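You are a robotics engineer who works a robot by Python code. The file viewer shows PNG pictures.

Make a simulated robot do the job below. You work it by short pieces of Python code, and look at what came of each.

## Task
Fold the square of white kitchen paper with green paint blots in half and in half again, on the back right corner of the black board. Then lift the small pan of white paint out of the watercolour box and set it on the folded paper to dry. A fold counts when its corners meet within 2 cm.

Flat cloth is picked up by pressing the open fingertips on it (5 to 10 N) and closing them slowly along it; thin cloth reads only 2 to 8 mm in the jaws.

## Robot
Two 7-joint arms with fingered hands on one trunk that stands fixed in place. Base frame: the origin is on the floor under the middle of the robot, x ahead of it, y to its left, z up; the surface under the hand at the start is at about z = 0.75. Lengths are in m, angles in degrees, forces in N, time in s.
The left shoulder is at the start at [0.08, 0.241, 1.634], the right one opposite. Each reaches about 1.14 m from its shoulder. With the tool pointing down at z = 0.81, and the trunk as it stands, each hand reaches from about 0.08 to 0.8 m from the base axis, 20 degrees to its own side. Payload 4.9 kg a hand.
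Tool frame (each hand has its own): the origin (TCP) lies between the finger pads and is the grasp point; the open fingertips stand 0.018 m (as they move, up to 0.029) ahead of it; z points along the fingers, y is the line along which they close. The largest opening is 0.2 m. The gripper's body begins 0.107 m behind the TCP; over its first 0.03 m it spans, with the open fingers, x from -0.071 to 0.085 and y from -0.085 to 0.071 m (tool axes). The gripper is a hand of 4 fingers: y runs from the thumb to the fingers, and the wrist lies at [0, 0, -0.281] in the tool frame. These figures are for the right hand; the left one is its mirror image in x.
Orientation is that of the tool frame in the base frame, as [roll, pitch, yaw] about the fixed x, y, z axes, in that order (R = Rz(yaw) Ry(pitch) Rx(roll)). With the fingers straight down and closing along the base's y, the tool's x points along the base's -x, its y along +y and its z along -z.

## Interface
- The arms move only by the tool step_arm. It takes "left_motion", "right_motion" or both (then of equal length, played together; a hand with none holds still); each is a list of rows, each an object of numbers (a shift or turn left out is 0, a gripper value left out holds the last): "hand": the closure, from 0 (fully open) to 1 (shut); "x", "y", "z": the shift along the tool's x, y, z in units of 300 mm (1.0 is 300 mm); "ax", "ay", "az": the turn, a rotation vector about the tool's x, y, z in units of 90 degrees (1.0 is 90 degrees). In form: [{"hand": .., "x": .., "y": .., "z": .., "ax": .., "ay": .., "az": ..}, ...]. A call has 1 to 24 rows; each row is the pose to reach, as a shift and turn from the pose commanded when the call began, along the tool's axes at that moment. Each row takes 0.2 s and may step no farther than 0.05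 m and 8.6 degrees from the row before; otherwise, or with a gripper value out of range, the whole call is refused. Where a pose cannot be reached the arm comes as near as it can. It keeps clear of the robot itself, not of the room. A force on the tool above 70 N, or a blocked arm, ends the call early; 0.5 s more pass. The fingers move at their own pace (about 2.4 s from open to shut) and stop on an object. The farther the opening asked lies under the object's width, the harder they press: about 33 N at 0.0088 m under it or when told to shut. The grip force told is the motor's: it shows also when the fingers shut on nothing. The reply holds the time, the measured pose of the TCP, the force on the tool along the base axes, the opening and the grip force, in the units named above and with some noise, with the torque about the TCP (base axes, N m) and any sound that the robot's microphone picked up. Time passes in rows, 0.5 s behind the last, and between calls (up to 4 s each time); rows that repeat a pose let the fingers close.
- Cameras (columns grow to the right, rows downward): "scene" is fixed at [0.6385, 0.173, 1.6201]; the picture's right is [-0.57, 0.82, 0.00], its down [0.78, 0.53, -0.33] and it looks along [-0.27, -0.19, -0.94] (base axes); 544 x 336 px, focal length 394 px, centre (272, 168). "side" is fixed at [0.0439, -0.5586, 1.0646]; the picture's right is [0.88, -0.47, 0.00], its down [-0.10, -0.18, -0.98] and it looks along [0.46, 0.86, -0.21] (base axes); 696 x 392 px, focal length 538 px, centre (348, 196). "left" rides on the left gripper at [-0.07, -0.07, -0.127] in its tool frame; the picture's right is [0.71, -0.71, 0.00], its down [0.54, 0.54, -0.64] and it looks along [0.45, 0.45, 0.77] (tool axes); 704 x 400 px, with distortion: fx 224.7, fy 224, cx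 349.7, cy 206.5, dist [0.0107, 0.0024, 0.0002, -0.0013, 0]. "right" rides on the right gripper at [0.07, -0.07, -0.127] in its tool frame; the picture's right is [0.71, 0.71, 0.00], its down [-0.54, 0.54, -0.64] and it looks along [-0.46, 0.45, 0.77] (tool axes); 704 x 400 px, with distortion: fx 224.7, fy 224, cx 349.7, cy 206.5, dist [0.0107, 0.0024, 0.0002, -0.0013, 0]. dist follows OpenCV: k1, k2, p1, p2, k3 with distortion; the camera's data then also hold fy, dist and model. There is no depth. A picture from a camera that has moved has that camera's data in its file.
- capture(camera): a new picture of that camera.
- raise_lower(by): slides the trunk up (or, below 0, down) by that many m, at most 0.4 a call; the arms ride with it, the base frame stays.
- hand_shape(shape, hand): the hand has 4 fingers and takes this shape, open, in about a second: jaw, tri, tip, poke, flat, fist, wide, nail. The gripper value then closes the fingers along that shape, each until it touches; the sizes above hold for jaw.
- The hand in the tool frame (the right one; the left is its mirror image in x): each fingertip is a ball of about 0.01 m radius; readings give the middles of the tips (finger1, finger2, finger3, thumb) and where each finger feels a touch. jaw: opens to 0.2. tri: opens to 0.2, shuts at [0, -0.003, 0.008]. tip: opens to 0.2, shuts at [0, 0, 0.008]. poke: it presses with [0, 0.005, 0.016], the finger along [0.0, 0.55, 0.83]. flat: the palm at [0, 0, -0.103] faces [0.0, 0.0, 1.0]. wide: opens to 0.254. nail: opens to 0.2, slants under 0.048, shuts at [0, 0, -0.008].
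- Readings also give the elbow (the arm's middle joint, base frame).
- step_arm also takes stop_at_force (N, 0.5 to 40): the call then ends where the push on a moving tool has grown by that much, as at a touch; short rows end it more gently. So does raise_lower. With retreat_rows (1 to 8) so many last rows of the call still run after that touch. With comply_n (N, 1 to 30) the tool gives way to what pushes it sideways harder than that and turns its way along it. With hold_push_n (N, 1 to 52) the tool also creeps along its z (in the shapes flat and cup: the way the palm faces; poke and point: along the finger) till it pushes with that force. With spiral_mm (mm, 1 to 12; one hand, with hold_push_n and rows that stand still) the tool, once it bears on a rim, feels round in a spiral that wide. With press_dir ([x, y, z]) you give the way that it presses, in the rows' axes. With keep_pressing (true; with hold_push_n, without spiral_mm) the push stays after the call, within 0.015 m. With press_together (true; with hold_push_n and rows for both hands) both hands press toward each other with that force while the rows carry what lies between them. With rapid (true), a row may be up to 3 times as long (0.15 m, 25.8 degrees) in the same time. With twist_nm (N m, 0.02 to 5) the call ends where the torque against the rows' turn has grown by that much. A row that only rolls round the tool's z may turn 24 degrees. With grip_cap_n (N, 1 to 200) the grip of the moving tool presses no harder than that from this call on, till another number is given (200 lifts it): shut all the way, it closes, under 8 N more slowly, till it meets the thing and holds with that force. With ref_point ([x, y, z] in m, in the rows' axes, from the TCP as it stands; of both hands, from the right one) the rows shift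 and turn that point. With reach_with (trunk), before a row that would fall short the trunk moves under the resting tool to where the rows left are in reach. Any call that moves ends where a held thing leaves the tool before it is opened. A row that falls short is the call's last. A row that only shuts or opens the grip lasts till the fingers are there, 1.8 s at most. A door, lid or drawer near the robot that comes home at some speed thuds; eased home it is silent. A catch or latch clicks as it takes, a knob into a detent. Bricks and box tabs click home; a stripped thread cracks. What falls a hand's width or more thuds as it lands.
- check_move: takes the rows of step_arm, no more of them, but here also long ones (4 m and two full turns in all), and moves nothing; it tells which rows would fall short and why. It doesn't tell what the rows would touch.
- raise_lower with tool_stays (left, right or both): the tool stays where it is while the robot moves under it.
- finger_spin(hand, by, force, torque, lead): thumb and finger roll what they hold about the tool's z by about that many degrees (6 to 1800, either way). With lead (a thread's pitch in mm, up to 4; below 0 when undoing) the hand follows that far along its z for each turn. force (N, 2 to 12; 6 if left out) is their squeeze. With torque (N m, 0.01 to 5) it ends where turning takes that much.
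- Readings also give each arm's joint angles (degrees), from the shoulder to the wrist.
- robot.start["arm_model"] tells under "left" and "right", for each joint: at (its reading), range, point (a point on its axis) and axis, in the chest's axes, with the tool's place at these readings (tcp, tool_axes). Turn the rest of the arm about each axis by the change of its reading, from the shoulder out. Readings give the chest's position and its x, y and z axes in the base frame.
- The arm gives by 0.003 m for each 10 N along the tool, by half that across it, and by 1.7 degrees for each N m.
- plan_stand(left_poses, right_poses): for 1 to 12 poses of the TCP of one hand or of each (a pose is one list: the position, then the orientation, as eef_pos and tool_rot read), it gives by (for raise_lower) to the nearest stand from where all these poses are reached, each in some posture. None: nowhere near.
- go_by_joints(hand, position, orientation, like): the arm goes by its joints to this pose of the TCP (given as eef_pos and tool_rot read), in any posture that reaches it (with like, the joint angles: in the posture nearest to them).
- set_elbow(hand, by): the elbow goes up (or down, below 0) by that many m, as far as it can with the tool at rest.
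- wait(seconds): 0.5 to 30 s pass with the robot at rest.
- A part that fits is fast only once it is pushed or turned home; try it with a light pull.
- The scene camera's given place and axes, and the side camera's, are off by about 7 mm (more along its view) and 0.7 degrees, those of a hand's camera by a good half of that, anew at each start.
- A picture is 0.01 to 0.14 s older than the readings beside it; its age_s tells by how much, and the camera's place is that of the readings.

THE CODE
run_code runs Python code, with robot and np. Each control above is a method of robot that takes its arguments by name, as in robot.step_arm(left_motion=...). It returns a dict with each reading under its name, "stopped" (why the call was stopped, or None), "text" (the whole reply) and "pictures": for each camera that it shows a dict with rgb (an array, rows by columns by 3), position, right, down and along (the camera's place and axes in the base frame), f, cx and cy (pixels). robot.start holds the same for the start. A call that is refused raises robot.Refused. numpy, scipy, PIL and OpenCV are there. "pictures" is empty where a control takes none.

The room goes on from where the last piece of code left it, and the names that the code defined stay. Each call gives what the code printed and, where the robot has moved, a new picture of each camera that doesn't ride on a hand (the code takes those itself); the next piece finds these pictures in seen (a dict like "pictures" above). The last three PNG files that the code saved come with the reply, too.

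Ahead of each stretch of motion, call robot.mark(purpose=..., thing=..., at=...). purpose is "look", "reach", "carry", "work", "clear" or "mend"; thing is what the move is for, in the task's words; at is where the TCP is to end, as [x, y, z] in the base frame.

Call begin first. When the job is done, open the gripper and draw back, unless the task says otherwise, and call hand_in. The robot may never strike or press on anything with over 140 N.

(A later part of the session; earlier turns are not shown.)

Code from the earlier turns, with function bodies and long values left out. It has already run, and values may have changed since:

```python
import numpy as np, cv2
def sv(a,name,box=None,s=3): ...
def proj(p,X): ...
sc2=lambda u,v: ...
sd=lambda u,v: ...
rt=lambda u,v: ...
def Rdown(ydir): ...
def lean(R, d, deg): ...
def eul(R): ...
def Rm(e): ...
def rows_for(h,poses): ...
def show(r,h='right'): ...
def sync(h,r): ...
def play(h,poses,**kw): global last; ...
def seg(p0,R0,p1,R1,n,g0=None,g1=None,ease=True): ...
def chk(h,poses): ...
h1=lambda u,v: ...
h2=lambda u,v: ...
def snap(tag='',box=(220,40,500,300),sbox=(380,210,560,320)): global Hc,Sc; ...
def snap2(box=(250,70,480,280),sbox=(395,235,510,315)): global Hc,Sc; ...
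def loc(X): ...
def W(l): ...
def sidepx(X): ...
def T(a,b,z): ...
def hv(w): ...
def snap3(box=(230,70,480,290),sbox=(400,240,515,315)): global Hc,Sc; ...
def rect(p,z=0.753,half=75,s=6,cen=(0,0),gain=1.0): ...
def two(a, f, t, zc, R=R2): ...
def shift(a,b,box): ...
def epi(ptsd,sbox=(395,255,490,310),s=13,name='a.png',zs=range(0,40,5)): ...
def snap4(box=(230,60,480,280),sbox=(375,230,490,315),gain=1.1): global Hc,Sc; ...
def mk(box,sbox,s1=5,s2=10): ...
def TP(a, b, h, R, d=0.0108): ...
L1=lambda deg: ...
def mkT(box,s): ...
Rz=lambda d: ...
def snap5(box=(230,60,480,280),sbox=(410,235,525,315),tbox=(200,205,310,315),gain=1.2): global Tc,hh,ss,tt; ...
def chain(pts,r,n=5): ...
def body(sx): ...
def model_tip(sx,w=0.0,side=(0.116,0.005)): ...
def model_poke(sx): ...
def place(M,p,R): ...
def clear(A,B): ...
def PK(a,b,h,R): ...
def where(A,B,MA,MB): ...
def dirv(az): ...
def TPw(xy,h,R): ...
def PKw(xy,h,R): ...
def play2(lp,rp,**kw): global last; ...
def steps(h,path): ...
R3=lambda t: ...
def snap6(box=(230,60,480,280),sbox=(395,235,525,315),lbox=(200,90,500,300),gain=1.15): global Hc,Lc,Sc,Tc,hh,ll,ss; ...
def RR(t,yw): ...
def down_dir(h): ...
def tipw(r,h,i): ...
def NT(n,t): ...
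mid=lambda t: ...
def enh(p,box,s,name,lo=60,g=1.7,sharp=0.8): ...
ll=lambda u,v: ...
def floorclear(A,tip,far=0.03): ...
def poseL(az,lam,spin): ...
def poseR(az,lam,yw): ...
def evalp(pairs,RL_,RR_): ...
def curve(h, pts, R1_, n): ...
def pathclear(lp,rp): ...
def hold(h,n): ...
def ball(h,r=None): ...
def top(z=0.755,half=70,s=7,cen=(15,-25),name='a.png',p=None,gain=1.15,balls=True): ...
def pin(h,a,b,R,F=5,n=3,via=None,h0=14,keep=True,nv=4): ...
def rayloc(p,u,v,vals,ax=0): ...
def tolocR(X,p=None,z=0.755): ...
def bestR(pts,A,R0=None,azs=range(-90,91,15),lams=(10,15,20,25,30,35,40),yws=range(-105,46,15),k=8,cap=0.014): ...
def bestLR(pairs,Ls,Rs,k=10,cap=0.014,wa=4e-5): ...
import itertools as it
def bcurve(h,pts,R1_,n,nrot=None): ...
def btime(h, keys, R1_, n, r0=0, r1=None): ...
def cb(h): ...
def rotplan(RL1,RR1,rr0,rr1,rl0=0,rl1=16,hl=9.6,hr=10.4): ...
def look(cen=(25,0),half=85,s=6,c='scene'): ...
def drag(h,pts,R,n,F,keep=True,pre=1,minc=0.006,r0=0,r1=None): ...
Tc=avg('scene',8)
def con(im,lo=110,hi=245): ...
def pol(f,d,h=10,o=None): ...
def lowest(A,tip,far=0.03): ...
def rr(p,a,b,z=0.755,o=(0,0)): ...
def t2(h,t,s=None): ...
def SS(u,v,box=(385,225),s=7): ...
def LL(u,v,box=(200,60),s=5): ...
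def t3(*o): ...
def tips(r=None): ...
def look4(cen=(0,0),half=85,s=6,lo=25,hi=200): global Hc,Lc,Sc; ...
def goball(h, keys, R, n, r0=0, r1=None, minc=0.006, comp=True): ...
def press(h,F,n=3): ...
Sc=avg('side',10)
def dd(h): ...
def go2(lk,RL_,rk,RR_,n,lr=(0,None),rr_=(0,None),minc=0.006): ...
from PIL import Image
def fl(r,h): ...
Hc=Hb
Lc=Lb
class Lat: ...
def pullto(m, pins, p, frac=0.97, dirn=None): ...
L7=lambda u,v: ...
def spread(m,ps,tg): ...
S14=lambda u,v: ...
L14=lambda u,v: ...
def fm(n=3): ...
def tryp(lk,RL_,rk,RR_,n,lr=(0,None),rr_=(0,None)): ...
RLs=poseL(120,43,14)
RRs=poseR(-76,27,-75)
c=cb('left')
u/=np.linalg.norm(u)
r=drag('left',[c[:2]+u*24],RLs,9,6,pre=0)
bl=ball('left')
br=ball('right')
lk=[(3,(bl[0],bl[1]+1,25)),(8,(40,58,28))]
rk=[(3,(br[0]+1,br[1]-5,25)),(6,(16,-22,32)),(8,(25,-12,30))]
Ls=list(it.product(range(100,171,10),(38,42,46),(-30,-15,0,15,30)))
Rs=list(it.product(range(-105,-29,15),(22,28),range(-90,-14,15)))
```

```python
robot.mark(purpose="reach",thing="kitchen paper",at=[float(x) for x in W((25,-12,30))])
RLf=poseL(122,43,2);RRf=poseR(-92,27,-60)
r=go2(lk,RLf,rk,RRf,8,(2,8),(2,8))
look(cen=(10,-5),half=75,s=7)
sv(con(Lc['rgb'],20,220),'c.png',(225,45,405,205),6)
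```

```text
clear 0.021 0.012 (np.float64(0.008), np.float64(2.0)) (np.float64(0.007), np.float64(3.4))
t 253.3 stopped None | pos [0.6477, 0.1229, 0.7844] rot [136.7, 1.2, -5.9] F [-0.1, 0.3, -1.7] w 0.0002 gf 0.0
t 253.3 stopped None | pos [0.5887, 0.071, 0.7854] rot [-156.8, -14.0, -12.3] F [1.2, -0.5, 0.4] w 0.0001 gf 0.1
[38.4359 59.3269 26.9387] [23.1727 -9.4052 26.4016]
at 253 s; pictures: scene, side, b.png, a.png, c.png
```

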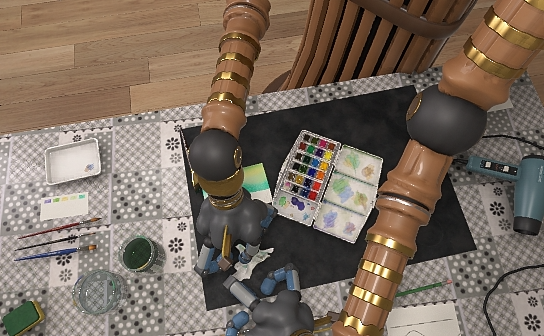

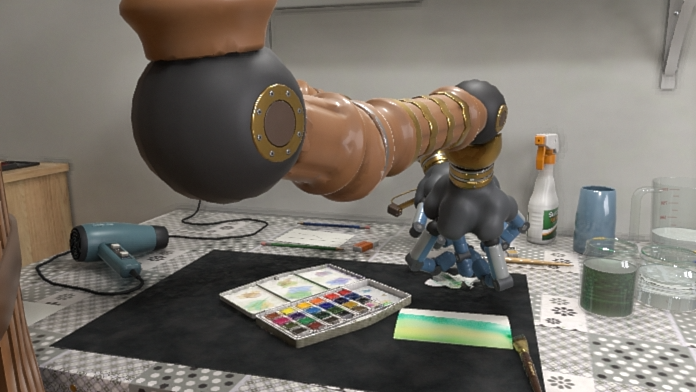

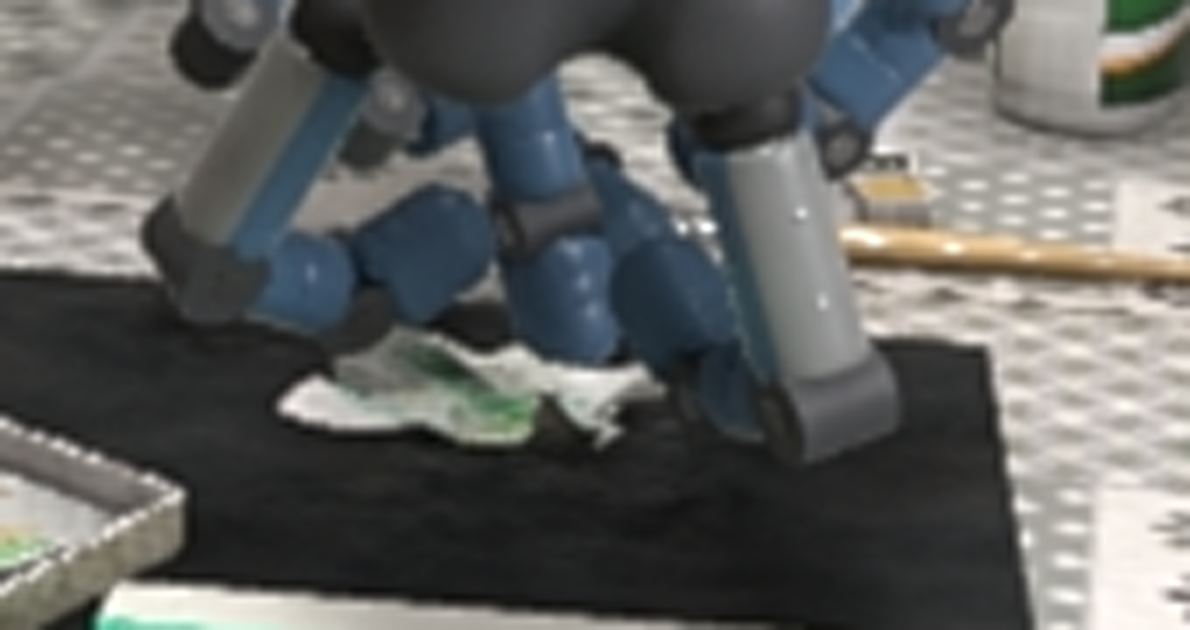

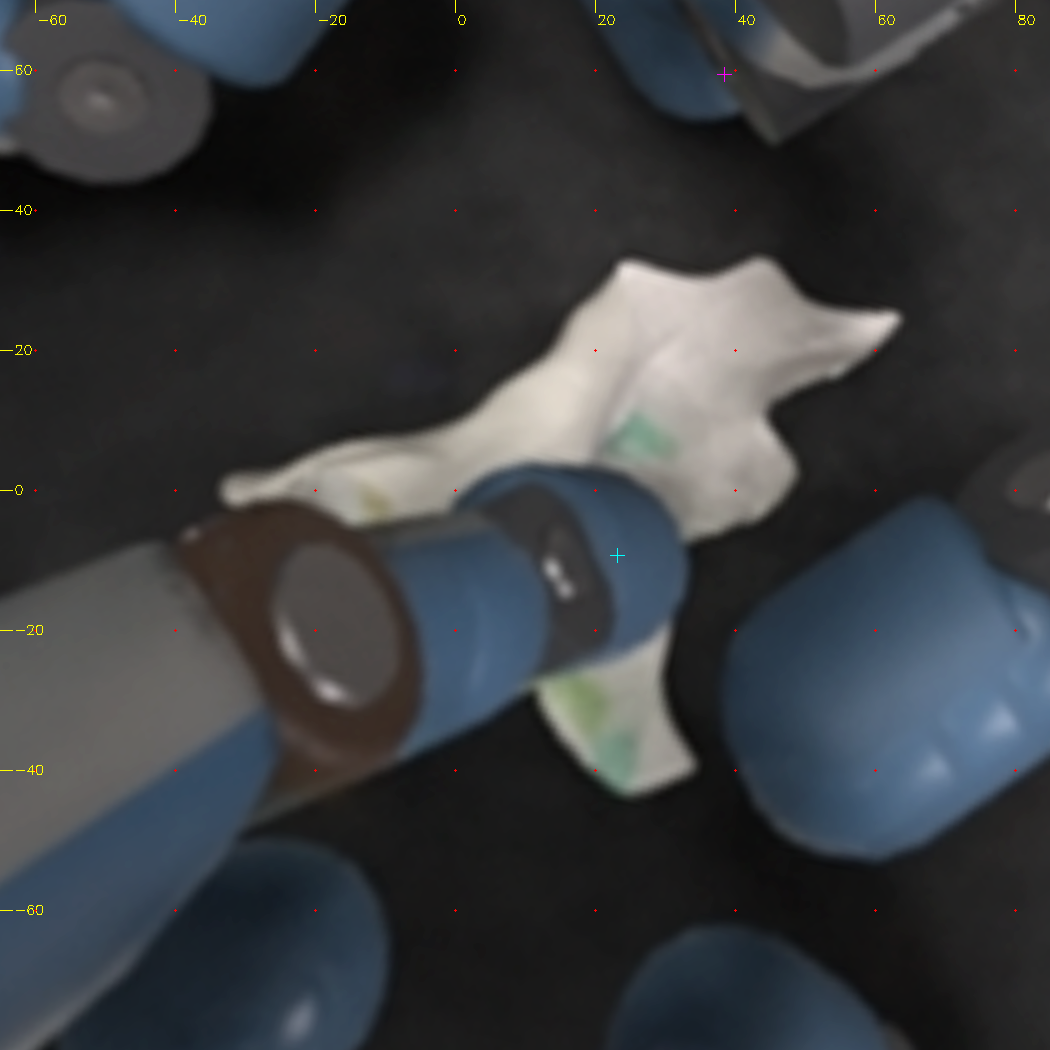

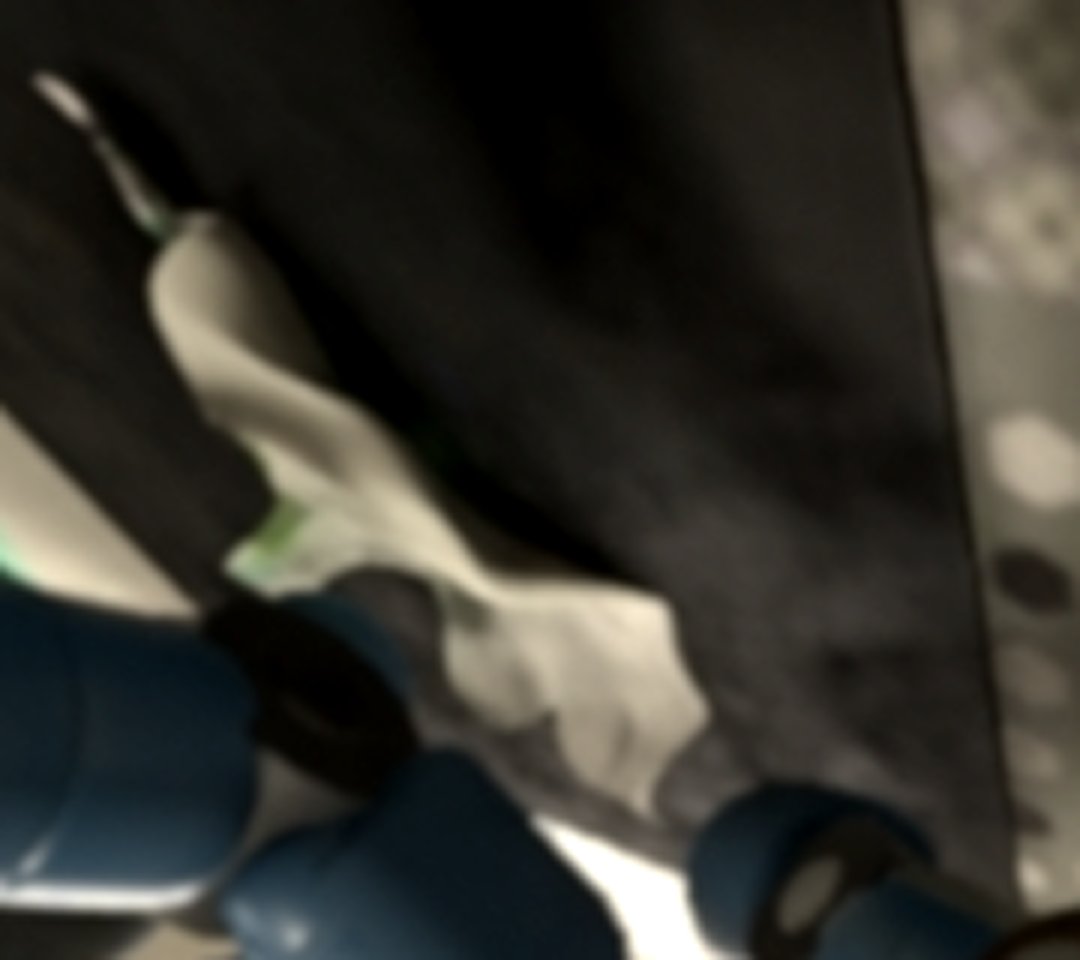

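```python
L6=lambda u,v:LL(u,v,(225,45),6)
for nm,a,b in [('v1',(24.3,33),(668,605)),('v2',(44,33.3),(710,715)),('B',(63.7,24.7),(650,817)),('notch',(44.5,11.5),(550,712)),('BCm',(49,3),(505,728)),('C',(34.5,-39.5),(280,595)),('C2',(24,-43.5),(225,570)),('ADm',(-33,0),(205,213))]:
    print(nm,t3(rr(Hc,*a),L6(*b)))
print(t3(rr(Hc,63.7,24.7),SS(742,352)),t3(rr(Hc,24.3,33),SS(520,345)))
Image.fromarray(con(rect(Tc,0.755,70,7,(10,-5),1.0),30,230)).save('b.png')
sv(con(Sc['rgb'],20,220),'c.png',(415,255,500,305),14)
sv(con(Lc['rgb'],20,220),'a.png',(225,45,365,195),7)
```

```text
v1 (array([25. , 34.6, -0. ]), [0.0016, 0.0016])
v2 (array([45.1, 34.8,  2.5]), [0.0018, 0.0018])
B (array([63. , 24.3, 13.4]), [0.0004, 0.0004])
notch (array([44.9, 11.9, 10.7]), [0.0005, 0.0005])
BCm (array([48.8,  3.5, 14. ]), [0.0001, 0.0001])
C (array([ 34.8, -37.3,  11.8]), [0.0004, 0.0004])
C2 (array([ 25.7, -39.6,  15.2]), [0.0003, 0.0003])
ADm (array([-30.4,   1.2,   5.3]), [0.0018, 0.0018])
(array([63.5, 24.3,  9. ]), [0.0004, 0.0004]) (array([18.6, 33.4,  3.1]), [0.0057, 0.0057])
at 253 s; pictures: b.png, c.png, a.png
```

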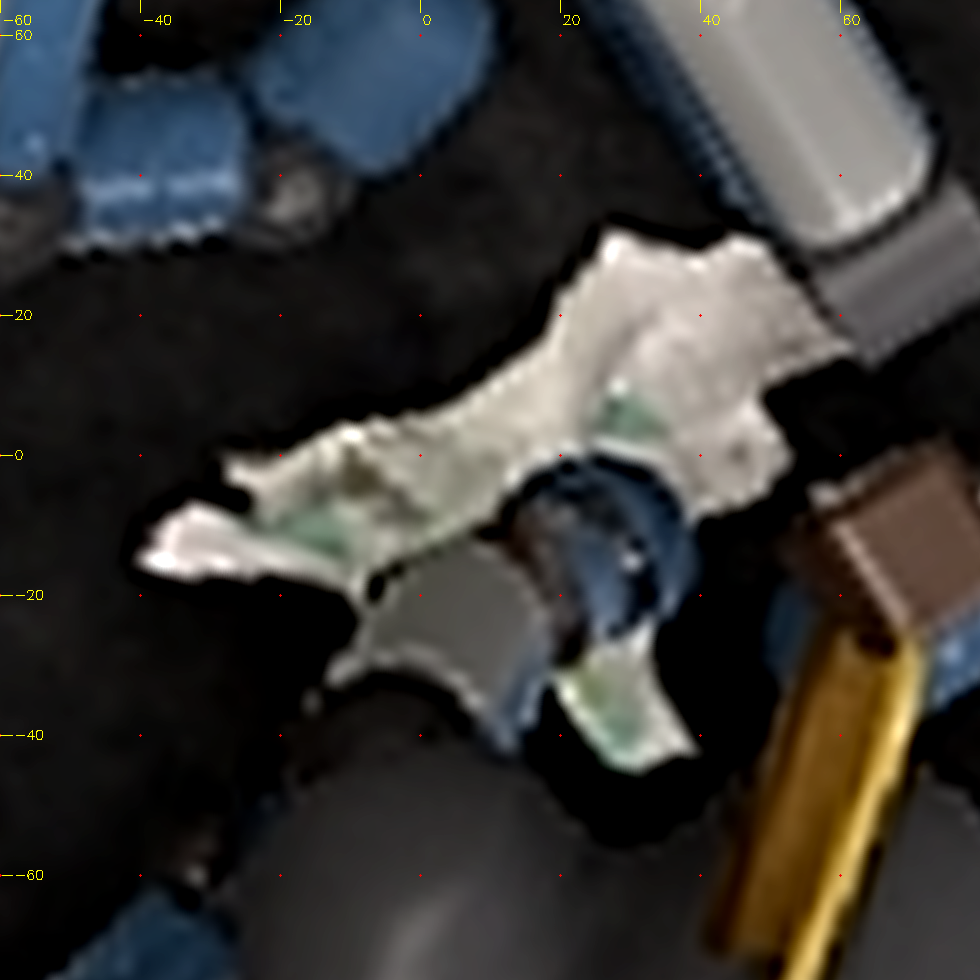

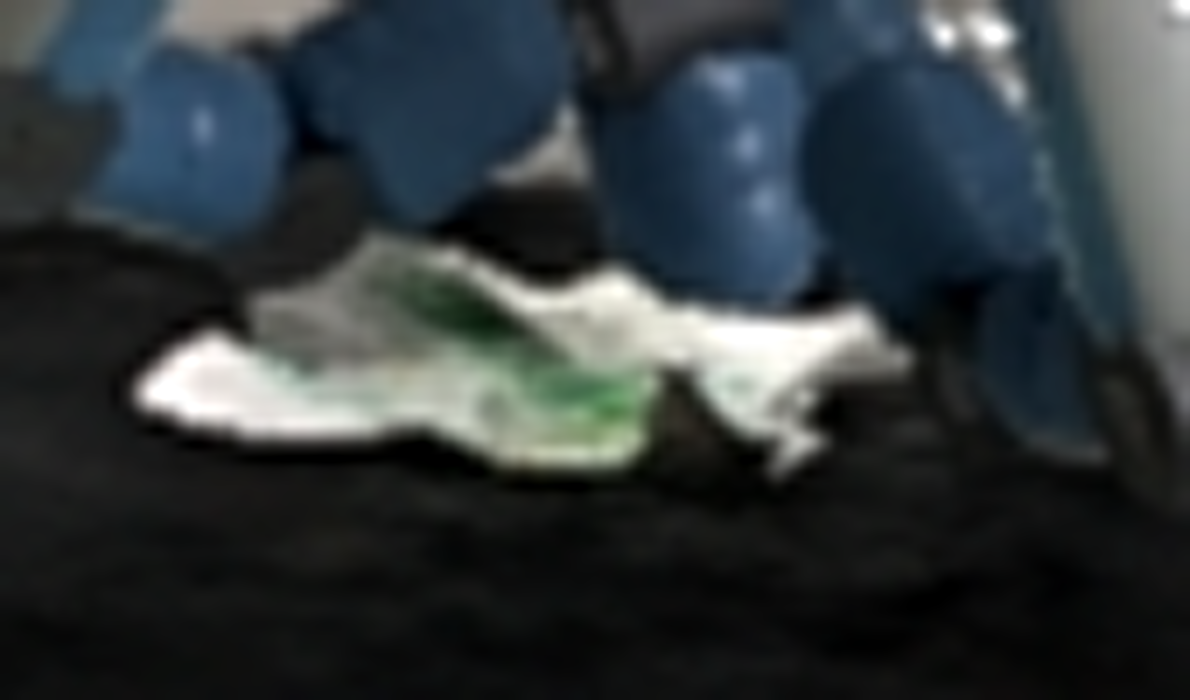

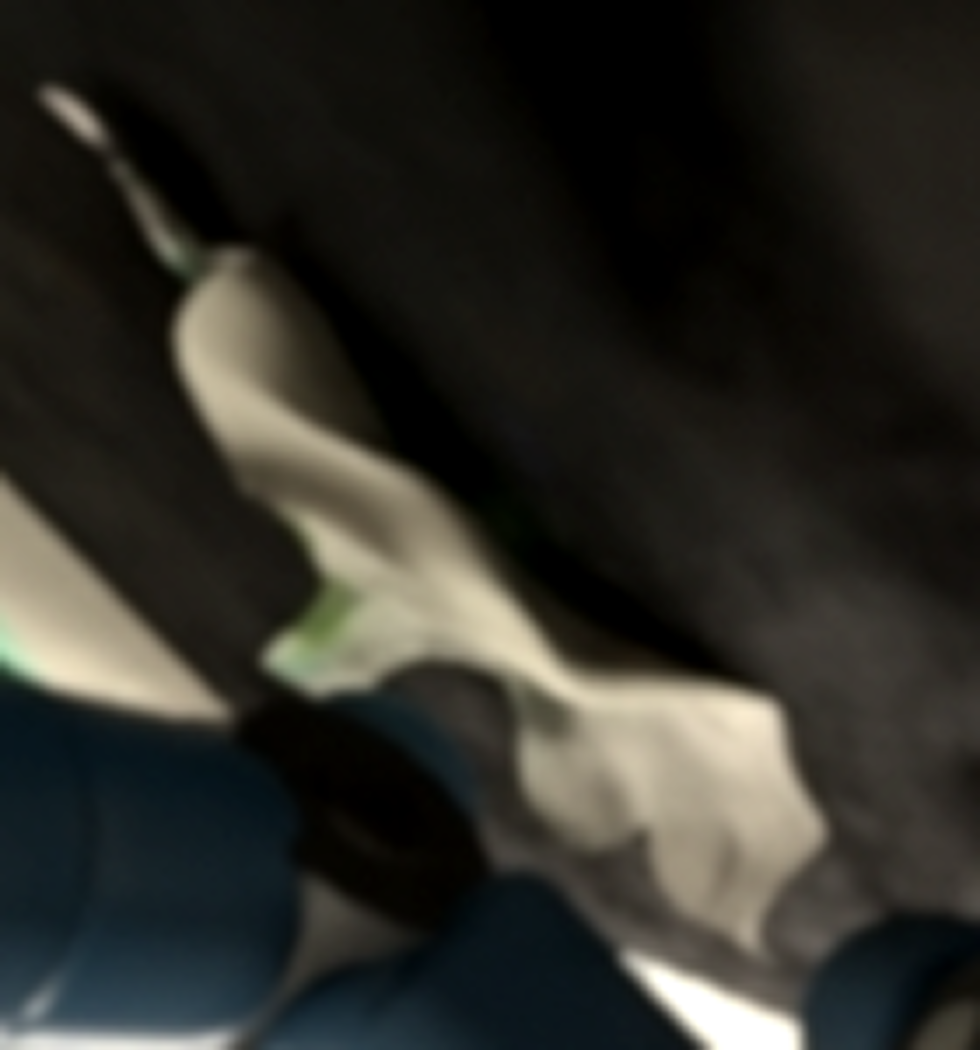

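```python
L7=lambda u,v:LL(u,v,(225,45),7)
for nm,l,s_ in [('Atip',(245,495),(655,372)),('Atip2',(245,495),(590,372)),('Atip3',(245,495),(540,330)),('arch',(175,330),(375,235)),('arch2',(175,330),(450,255)),('D',(42,90),(140,392)),('ADm',(240,250),(250,300)),('ridge',(415,470),(620,270)),('ridge2',(415,470),(450,255))]:
    print(nm,t3(L7(*l),S14(*s_)))
print(loc(np.array(Lc['position'])))
print(t3(rr(Hc,-15,5.5),S14(375,235)),t3(rr(Hc,-15,5.5),L7(175,330)),t3(rr(Hc,-12,-1.5),S14(400,365)))
Image.fromarray(con(rect(Hc,0.755,45,12,(5,5),1.0),80,215)).save('a.png')
```

```text
Atip (array([ 10.8, -29.9,   9.6]), [0.0072, 0.0072])
Atip2 (array([  6. , -26.1,   9.7]), [0.0043, 0.0043])
Atip3 (array([  1. , -18.9,  12.3]), [0.0034, 0.0034])
arch (array([-20.8,  -2. ,  15.2]), [0.0062, 0.0062])
arch2 (array([-14.7,  -8.3,  13.7]), [0.0094, 0.0094])
D (array([-41.1, -15.1,   2.5]), [0.0002, 0.0002])
ADm (array([-30.3,   5.8,   6.7]), [0.0005, 0.0005])
ridge (array([5.2, 3.4, 8.1]), [0.0095, 0.0095])
ridge2 (array([-8.6, 13.8, 10. ]), [0.002, 0.002])
[-97.1371 141.6077  77.9   ]
(array([-13.4,   6.2,  15.1]), [0.0023, 0.0023]) (array([-19.8,   1.5,  10. ]), [0.008, 0.008]) (array([-12.1,  -1.5,   2.9]), [0.0, 0.0])
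at 253 s; pictures: a.png
```

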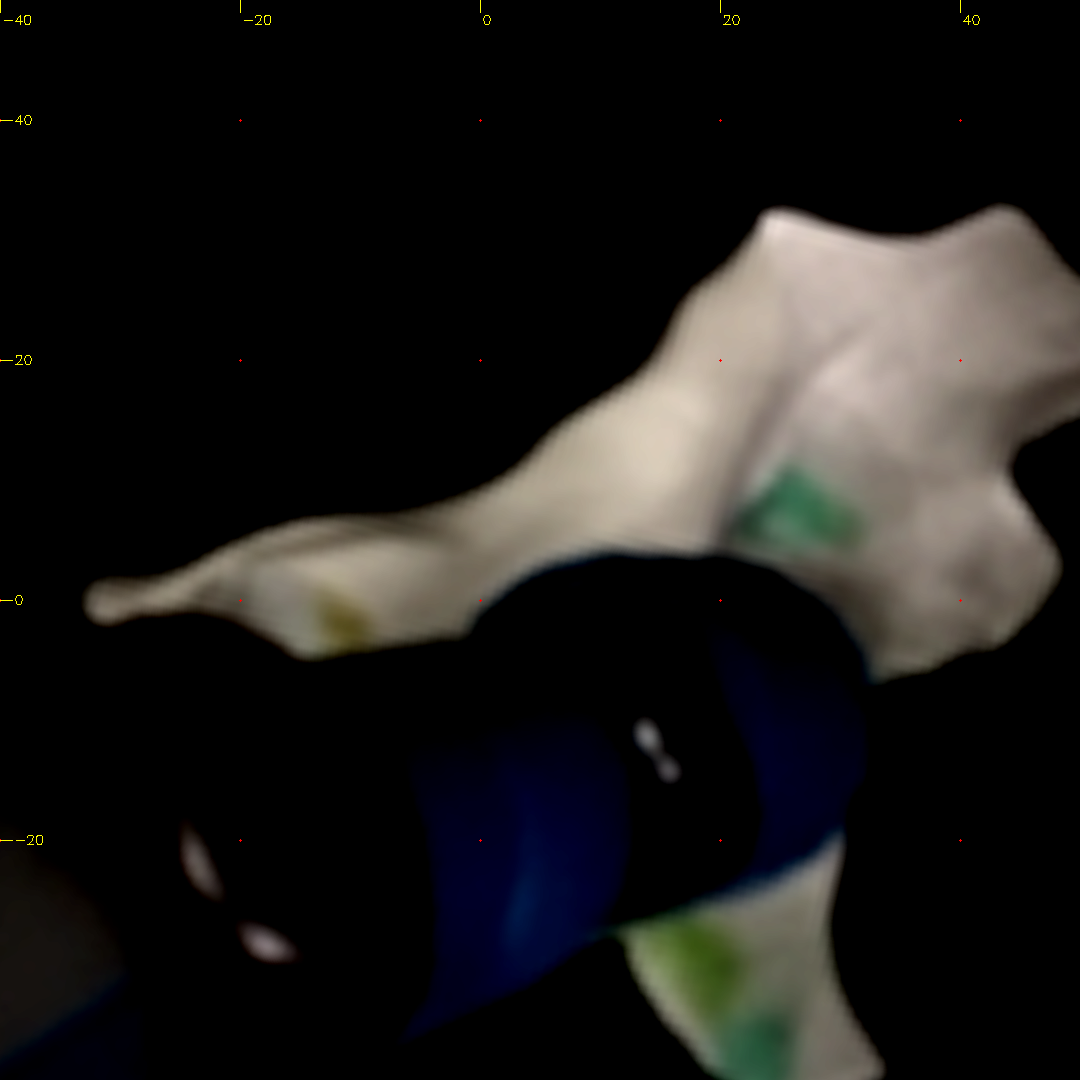

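```python
Ls=list(it.product(range(185,231,15),(42,46),(-20,-10,0,10,20)))
Rs=list(it.product(range(-75,16,15),(20,27),range(-75,31,15)))
res=bestLR([((-17,-8,13),(17,-22,10)),((-2,3,13),(17,-22,10)),((0,12,26),(17,-22,10)),((-8,32,14),(17,-22,10))],Ls,Rs,k=10,cap=0.018)
```

```text
0.004 0.009 0.008 0.01 (185, 46, 0) (-30, 27, 0) 61 60 10 12
0.0037 0.008 0.008 0.007 (185, 46, 10) (-30, 27, -15) 68 47 8 4
0.0035 0.009 0.008 0.007 (185, 46, 10) (-15, 27, 0) 68 62 7 6
0.0028 0.008 0.009 0.007 (185, 46, 20) (0, 27, -15) 76 53 5 -8
0.0018 0.006 0.008 0.007 (185, 46, 10) (-45, 27, -30) 68 32 9 1
0.0017 0.008 0.008 0.006 (185, 46, 10) (15, 27, 15) 68 79 6 1
0.0012 0.006 0.009 0.006 (185, 46, 20) (-15, 27, -15) 76 50 6 -1
0.0011 0.006 0.011 0.007 (185, 42, 10) (-30, 27, -15) 69 47 8 4
0.0011 0.006 0.008 0.006 (185, 46, 10) (0, 27, 0) 68 64 6 0
0.001 0.006 0.011 0.007 (185, 42, 10) (-15, 27, 0) 69 62 7 6
at 253 s; pictures: none, as the robot has not moved
```

```python
RLh=poseL(187,45,5);RRh=poseR(-32,27,-10)
lk=[(4,(8,48,36)),(9,(-26,14,36)),(13,(-26,-12,26))];rk=[(5,(22,-14,28)),(10,(17,-19,20)),(13,(16,-20,13))]
tryp(lk,RLh,rk,RRh,13,(0,12),(0,10))
robot.mark(purpose="mend",thing="kitchen paper",at=[float(x) for x in W((-26,-12,26))])
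r=go2(lk,RLh,rk,RRh,13,(0,12),(0,10))
r=press('right',6,2)
look(cen=(10,-5),half=75,s=7)
sv(con(Lc['rgb'],20,220),'c.png',(265,75,425,215),7)
```

```text
[0.033 0.034 0.035 0.034 0.033 0.029 0.026 0.024 0.024 0.023 0.019 0.014
 0.007] 0.015 (np.float64(0.011), np.float64(6.4)) (np.float64(0.003), np.float64(5.9))
clear 0.007 0.015 (np.float64(0.011), np.float64(6.4)) (np.float64(0.003), np.float64(5.9))
t 256.3 stopped None | pos [0.5457, 0.1064, 0.78] rot [135.0, 3.6, 61.2] F [-0.9, 0.1, -0.2] w 0.0002 gf 0.1
t 256.3 stopped None | pos [0.5803, 0.0684, 0.7734] rot [-154.9, -9.6, 38.2] F [0.2, -0.3, -0.1] w 0.0001 gf 0.1
[-27.1475 -12.8782  22.7197] [ 14.7232 -18.5671  14.3849]
t 256.9 stopped None | pos [0.58, 0.0685, 0.7706] rot [-154.9, -9.6, 38.2] F [-0.4, -0.9, 4.4] w 0.0001 gf 0.1
[-26.8248 -13.1467  23.2091] [ 14.4278 -18.6799  11.5849]
at 257 s; pictures: scene, side, b.png, a.png, c.png
```

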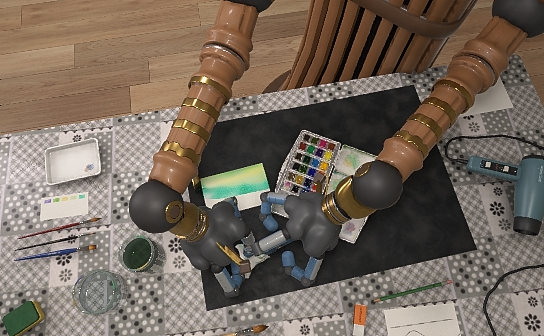

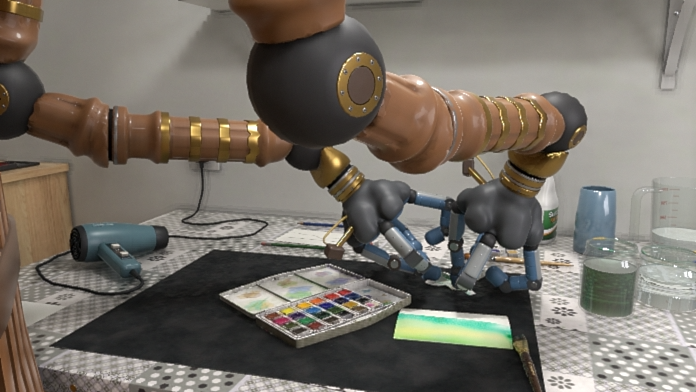

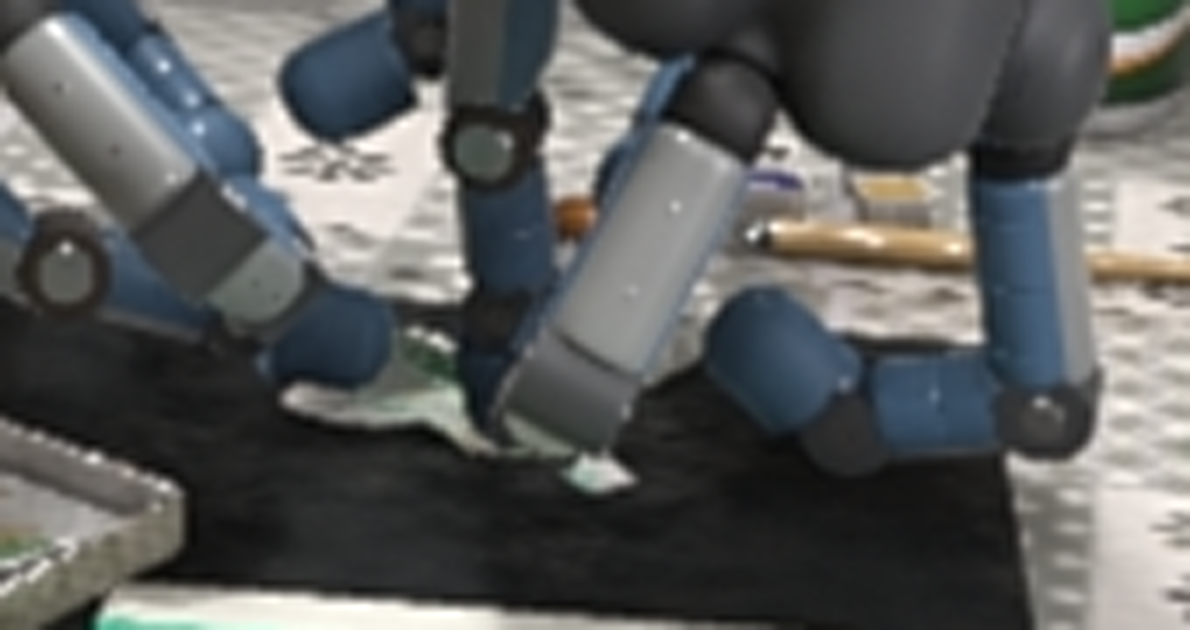

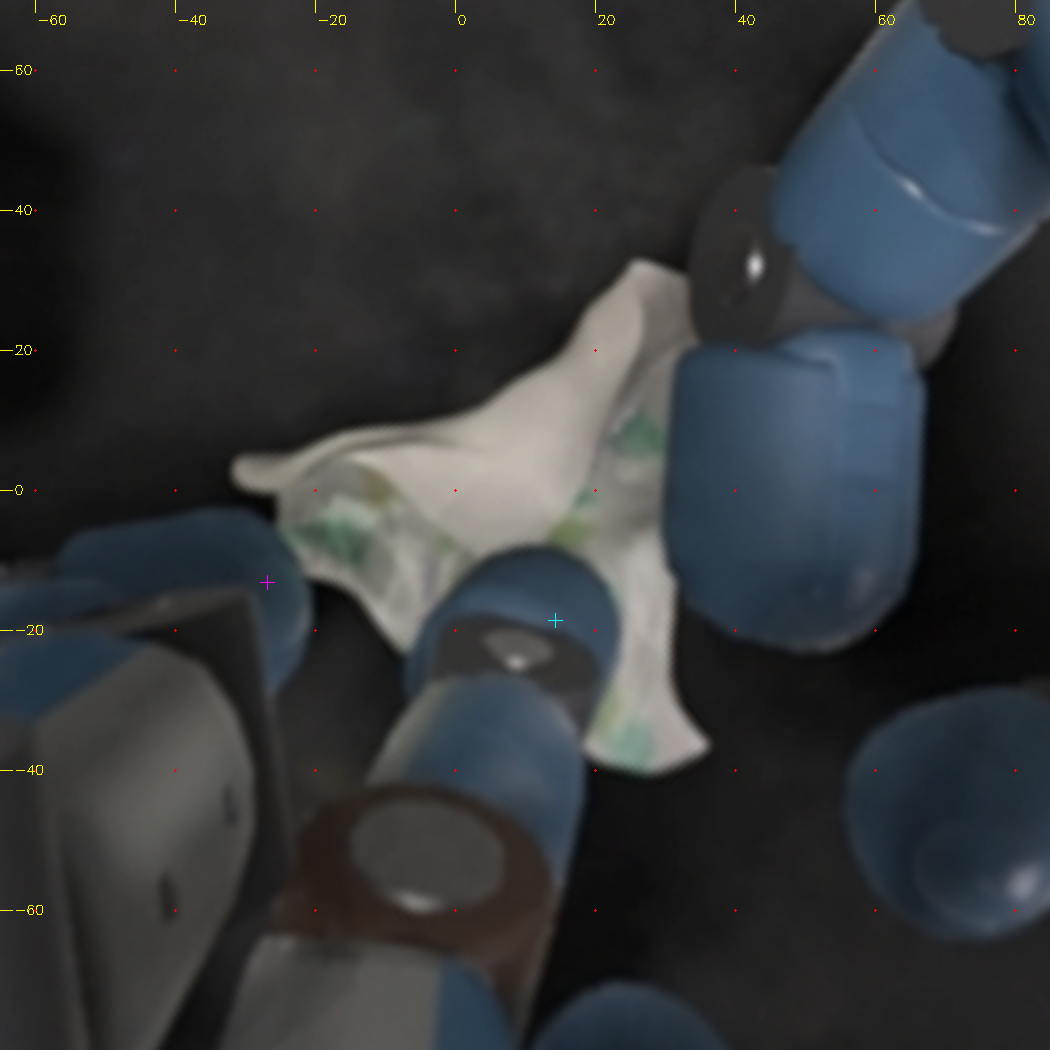

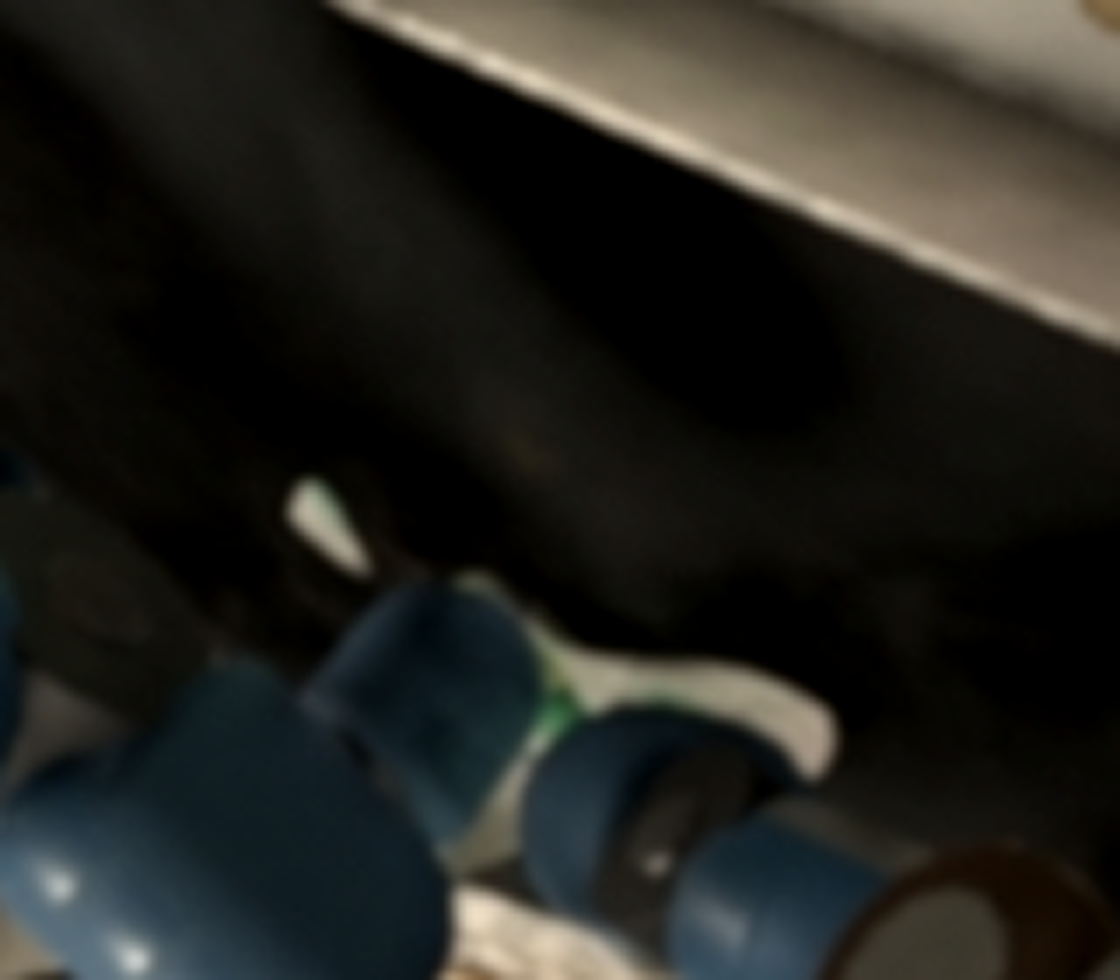

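```python
keys=[(2,(-19,-9,14)),(5,(-5,3,13)),(8,(-2,9,25)),(11,(-7,22,24))]
for l in [(187,45,5),(187,46,0),(185,46,-5),(187,46,10)]:
    p=btime('left',[(k,np.array(q)+dd('left')) for k,q in keys],poseL(*l),11,0,3)
    pc=pathclear(p,hold('right',11));print(l,pc[0],pc[1].min())
```

```text
(187, 45, 5) [0.005 0.005 0.008 0.008 0.008 0.008 0.01  0.01  0.009 0.01  0.01 ] 0.01
(187, 46, 0) [0.004 0.002 0.003 0.006 0.008 0.008 0.01  0.011 0.013 0.013 0.015] 0.009
(185, 46, -5) [ 0.002 -0.002 -0.003  0.002  0.005  0.007  0.009  0.011  0.014  0.018
  0.02 ] 0.009
(187, 46, 10) [0.006 0.008 0.01  0.008 0.008 0.008 0.009 0.007 0.006 0.006 0.007] 0.01
at 257 s; pictures: none, as the robot has not moved
```

```python
robot.mark(purpose="mend",thing="kitchen paper",at=[float(x) for x in W((-7,22,24))])
RLh=poseL(187,46,8)
r=goball('left',keys,RLh,11,0,3,minc=0.005)
look(cen=(10,0),half=75,s=7)
sv(con(Lc['rgb'],20,220),'c.png',(265,75,425,215),7)
```

```text
clear 0.006 0.009 (np.float64(0.008), np.float64(1.2))
t 259.6 stopped None | pos [0.5826, 0.1213, 0.782] rot [134.0, 5.7, 63.3] F [0.0, 0.3, 0.4] w 0.0002 gf 0.0
[-7.9383 22.0779 24.8406] [ 14.5591 -18.4076  11.6047] [-2.1, -0.3, 6.5]
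at 260 s; pictures: scene, side, b.png, a.png, c.png
```

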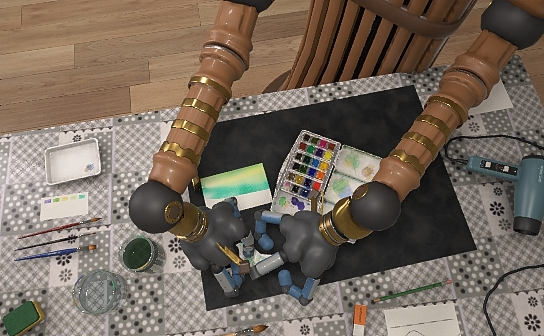

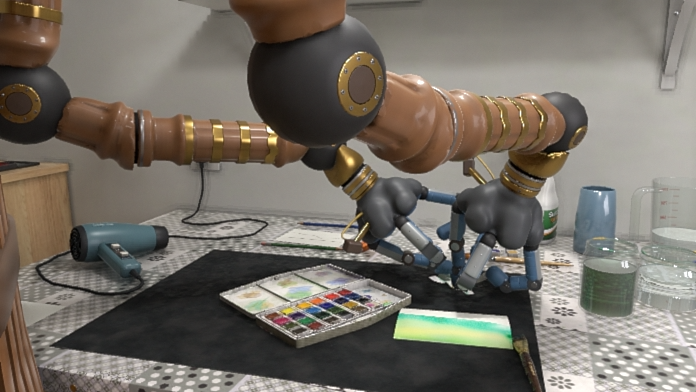

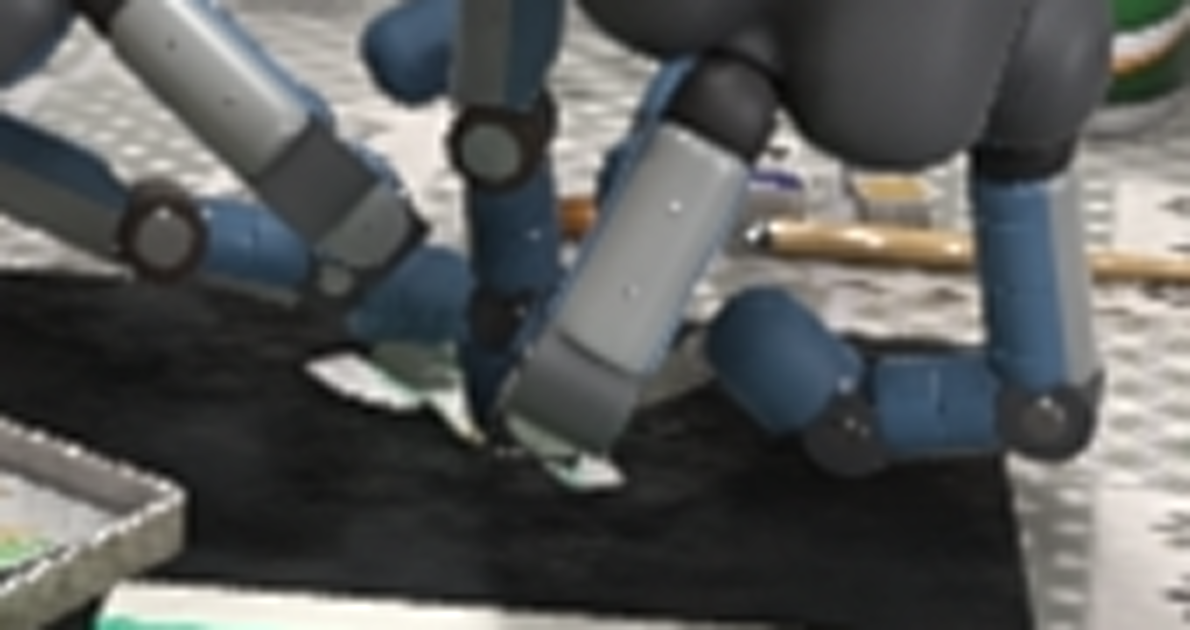

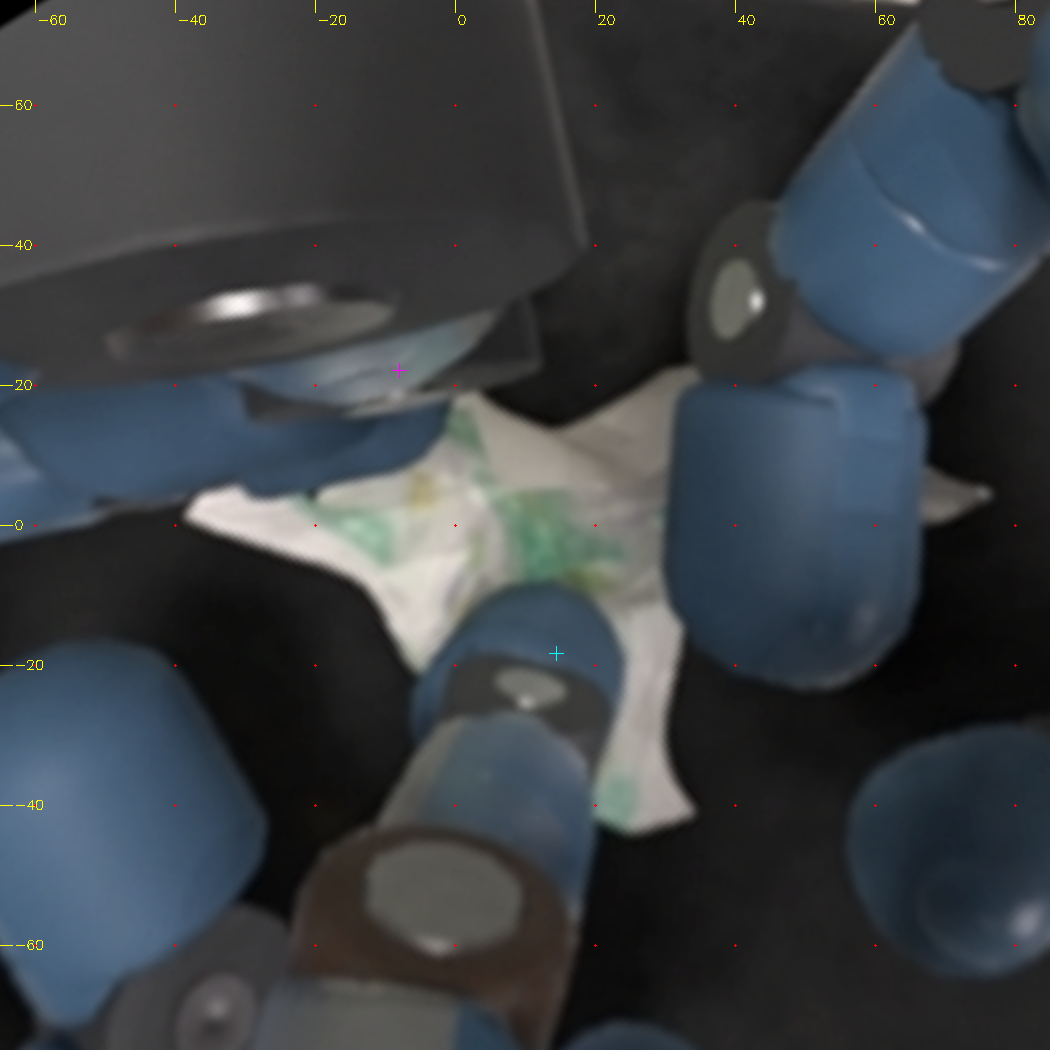

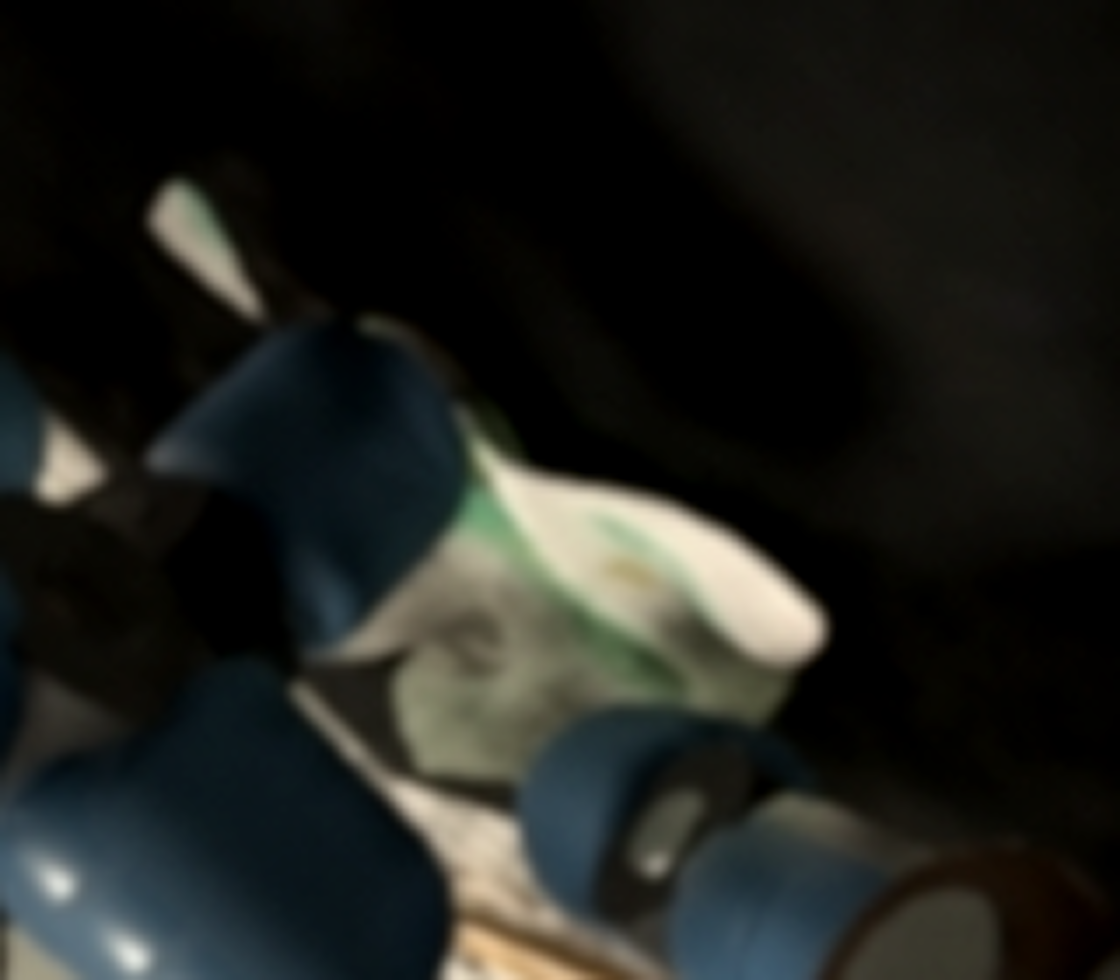

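```python
Image.fromarray(con(rect(Hc,0.755,45,12,(5,0),1.0),70,200)).save('a.png')
sv(con(Lc['rgb'],20,200),'b.png',(300,120,400,200),11)
Image.fromarray(con(rect(Tc,0.755,70,7,(15,-5),1.0),30,230)).save('c.png')
print(loc(np.array(Lc['position'])),loc(np.array(Hc['position'])))
for q in [(2,18,3),(28,2,10),(28,2,20),(-38,2,10),(-22,10,3),(30,22,3)]:
    u,v=proj(Lc,W(q));print(q,(u-300)*11,(v-120)*11)
```

```text
[-135.4525  -73.0913   73.8   ] [ 19.9178  23.8154 170.9   ]
(2, 18, 3) 598.3947036150123 508.23911954094797
(28, 2, 10) 211.53207438621467 398.40170494002
(28, 2, 20) 128.76679525086337 496.32724237650234
(-38, 2, 10) 840.2196293999241 459.6684929177635
(-22, 10, 3) 777.7525108796133 451.06072397946855
(30, 22, 3) 403.4419485283506 513.5704207289746
at 260 s; pictures: a.png, b.png, c.png
```

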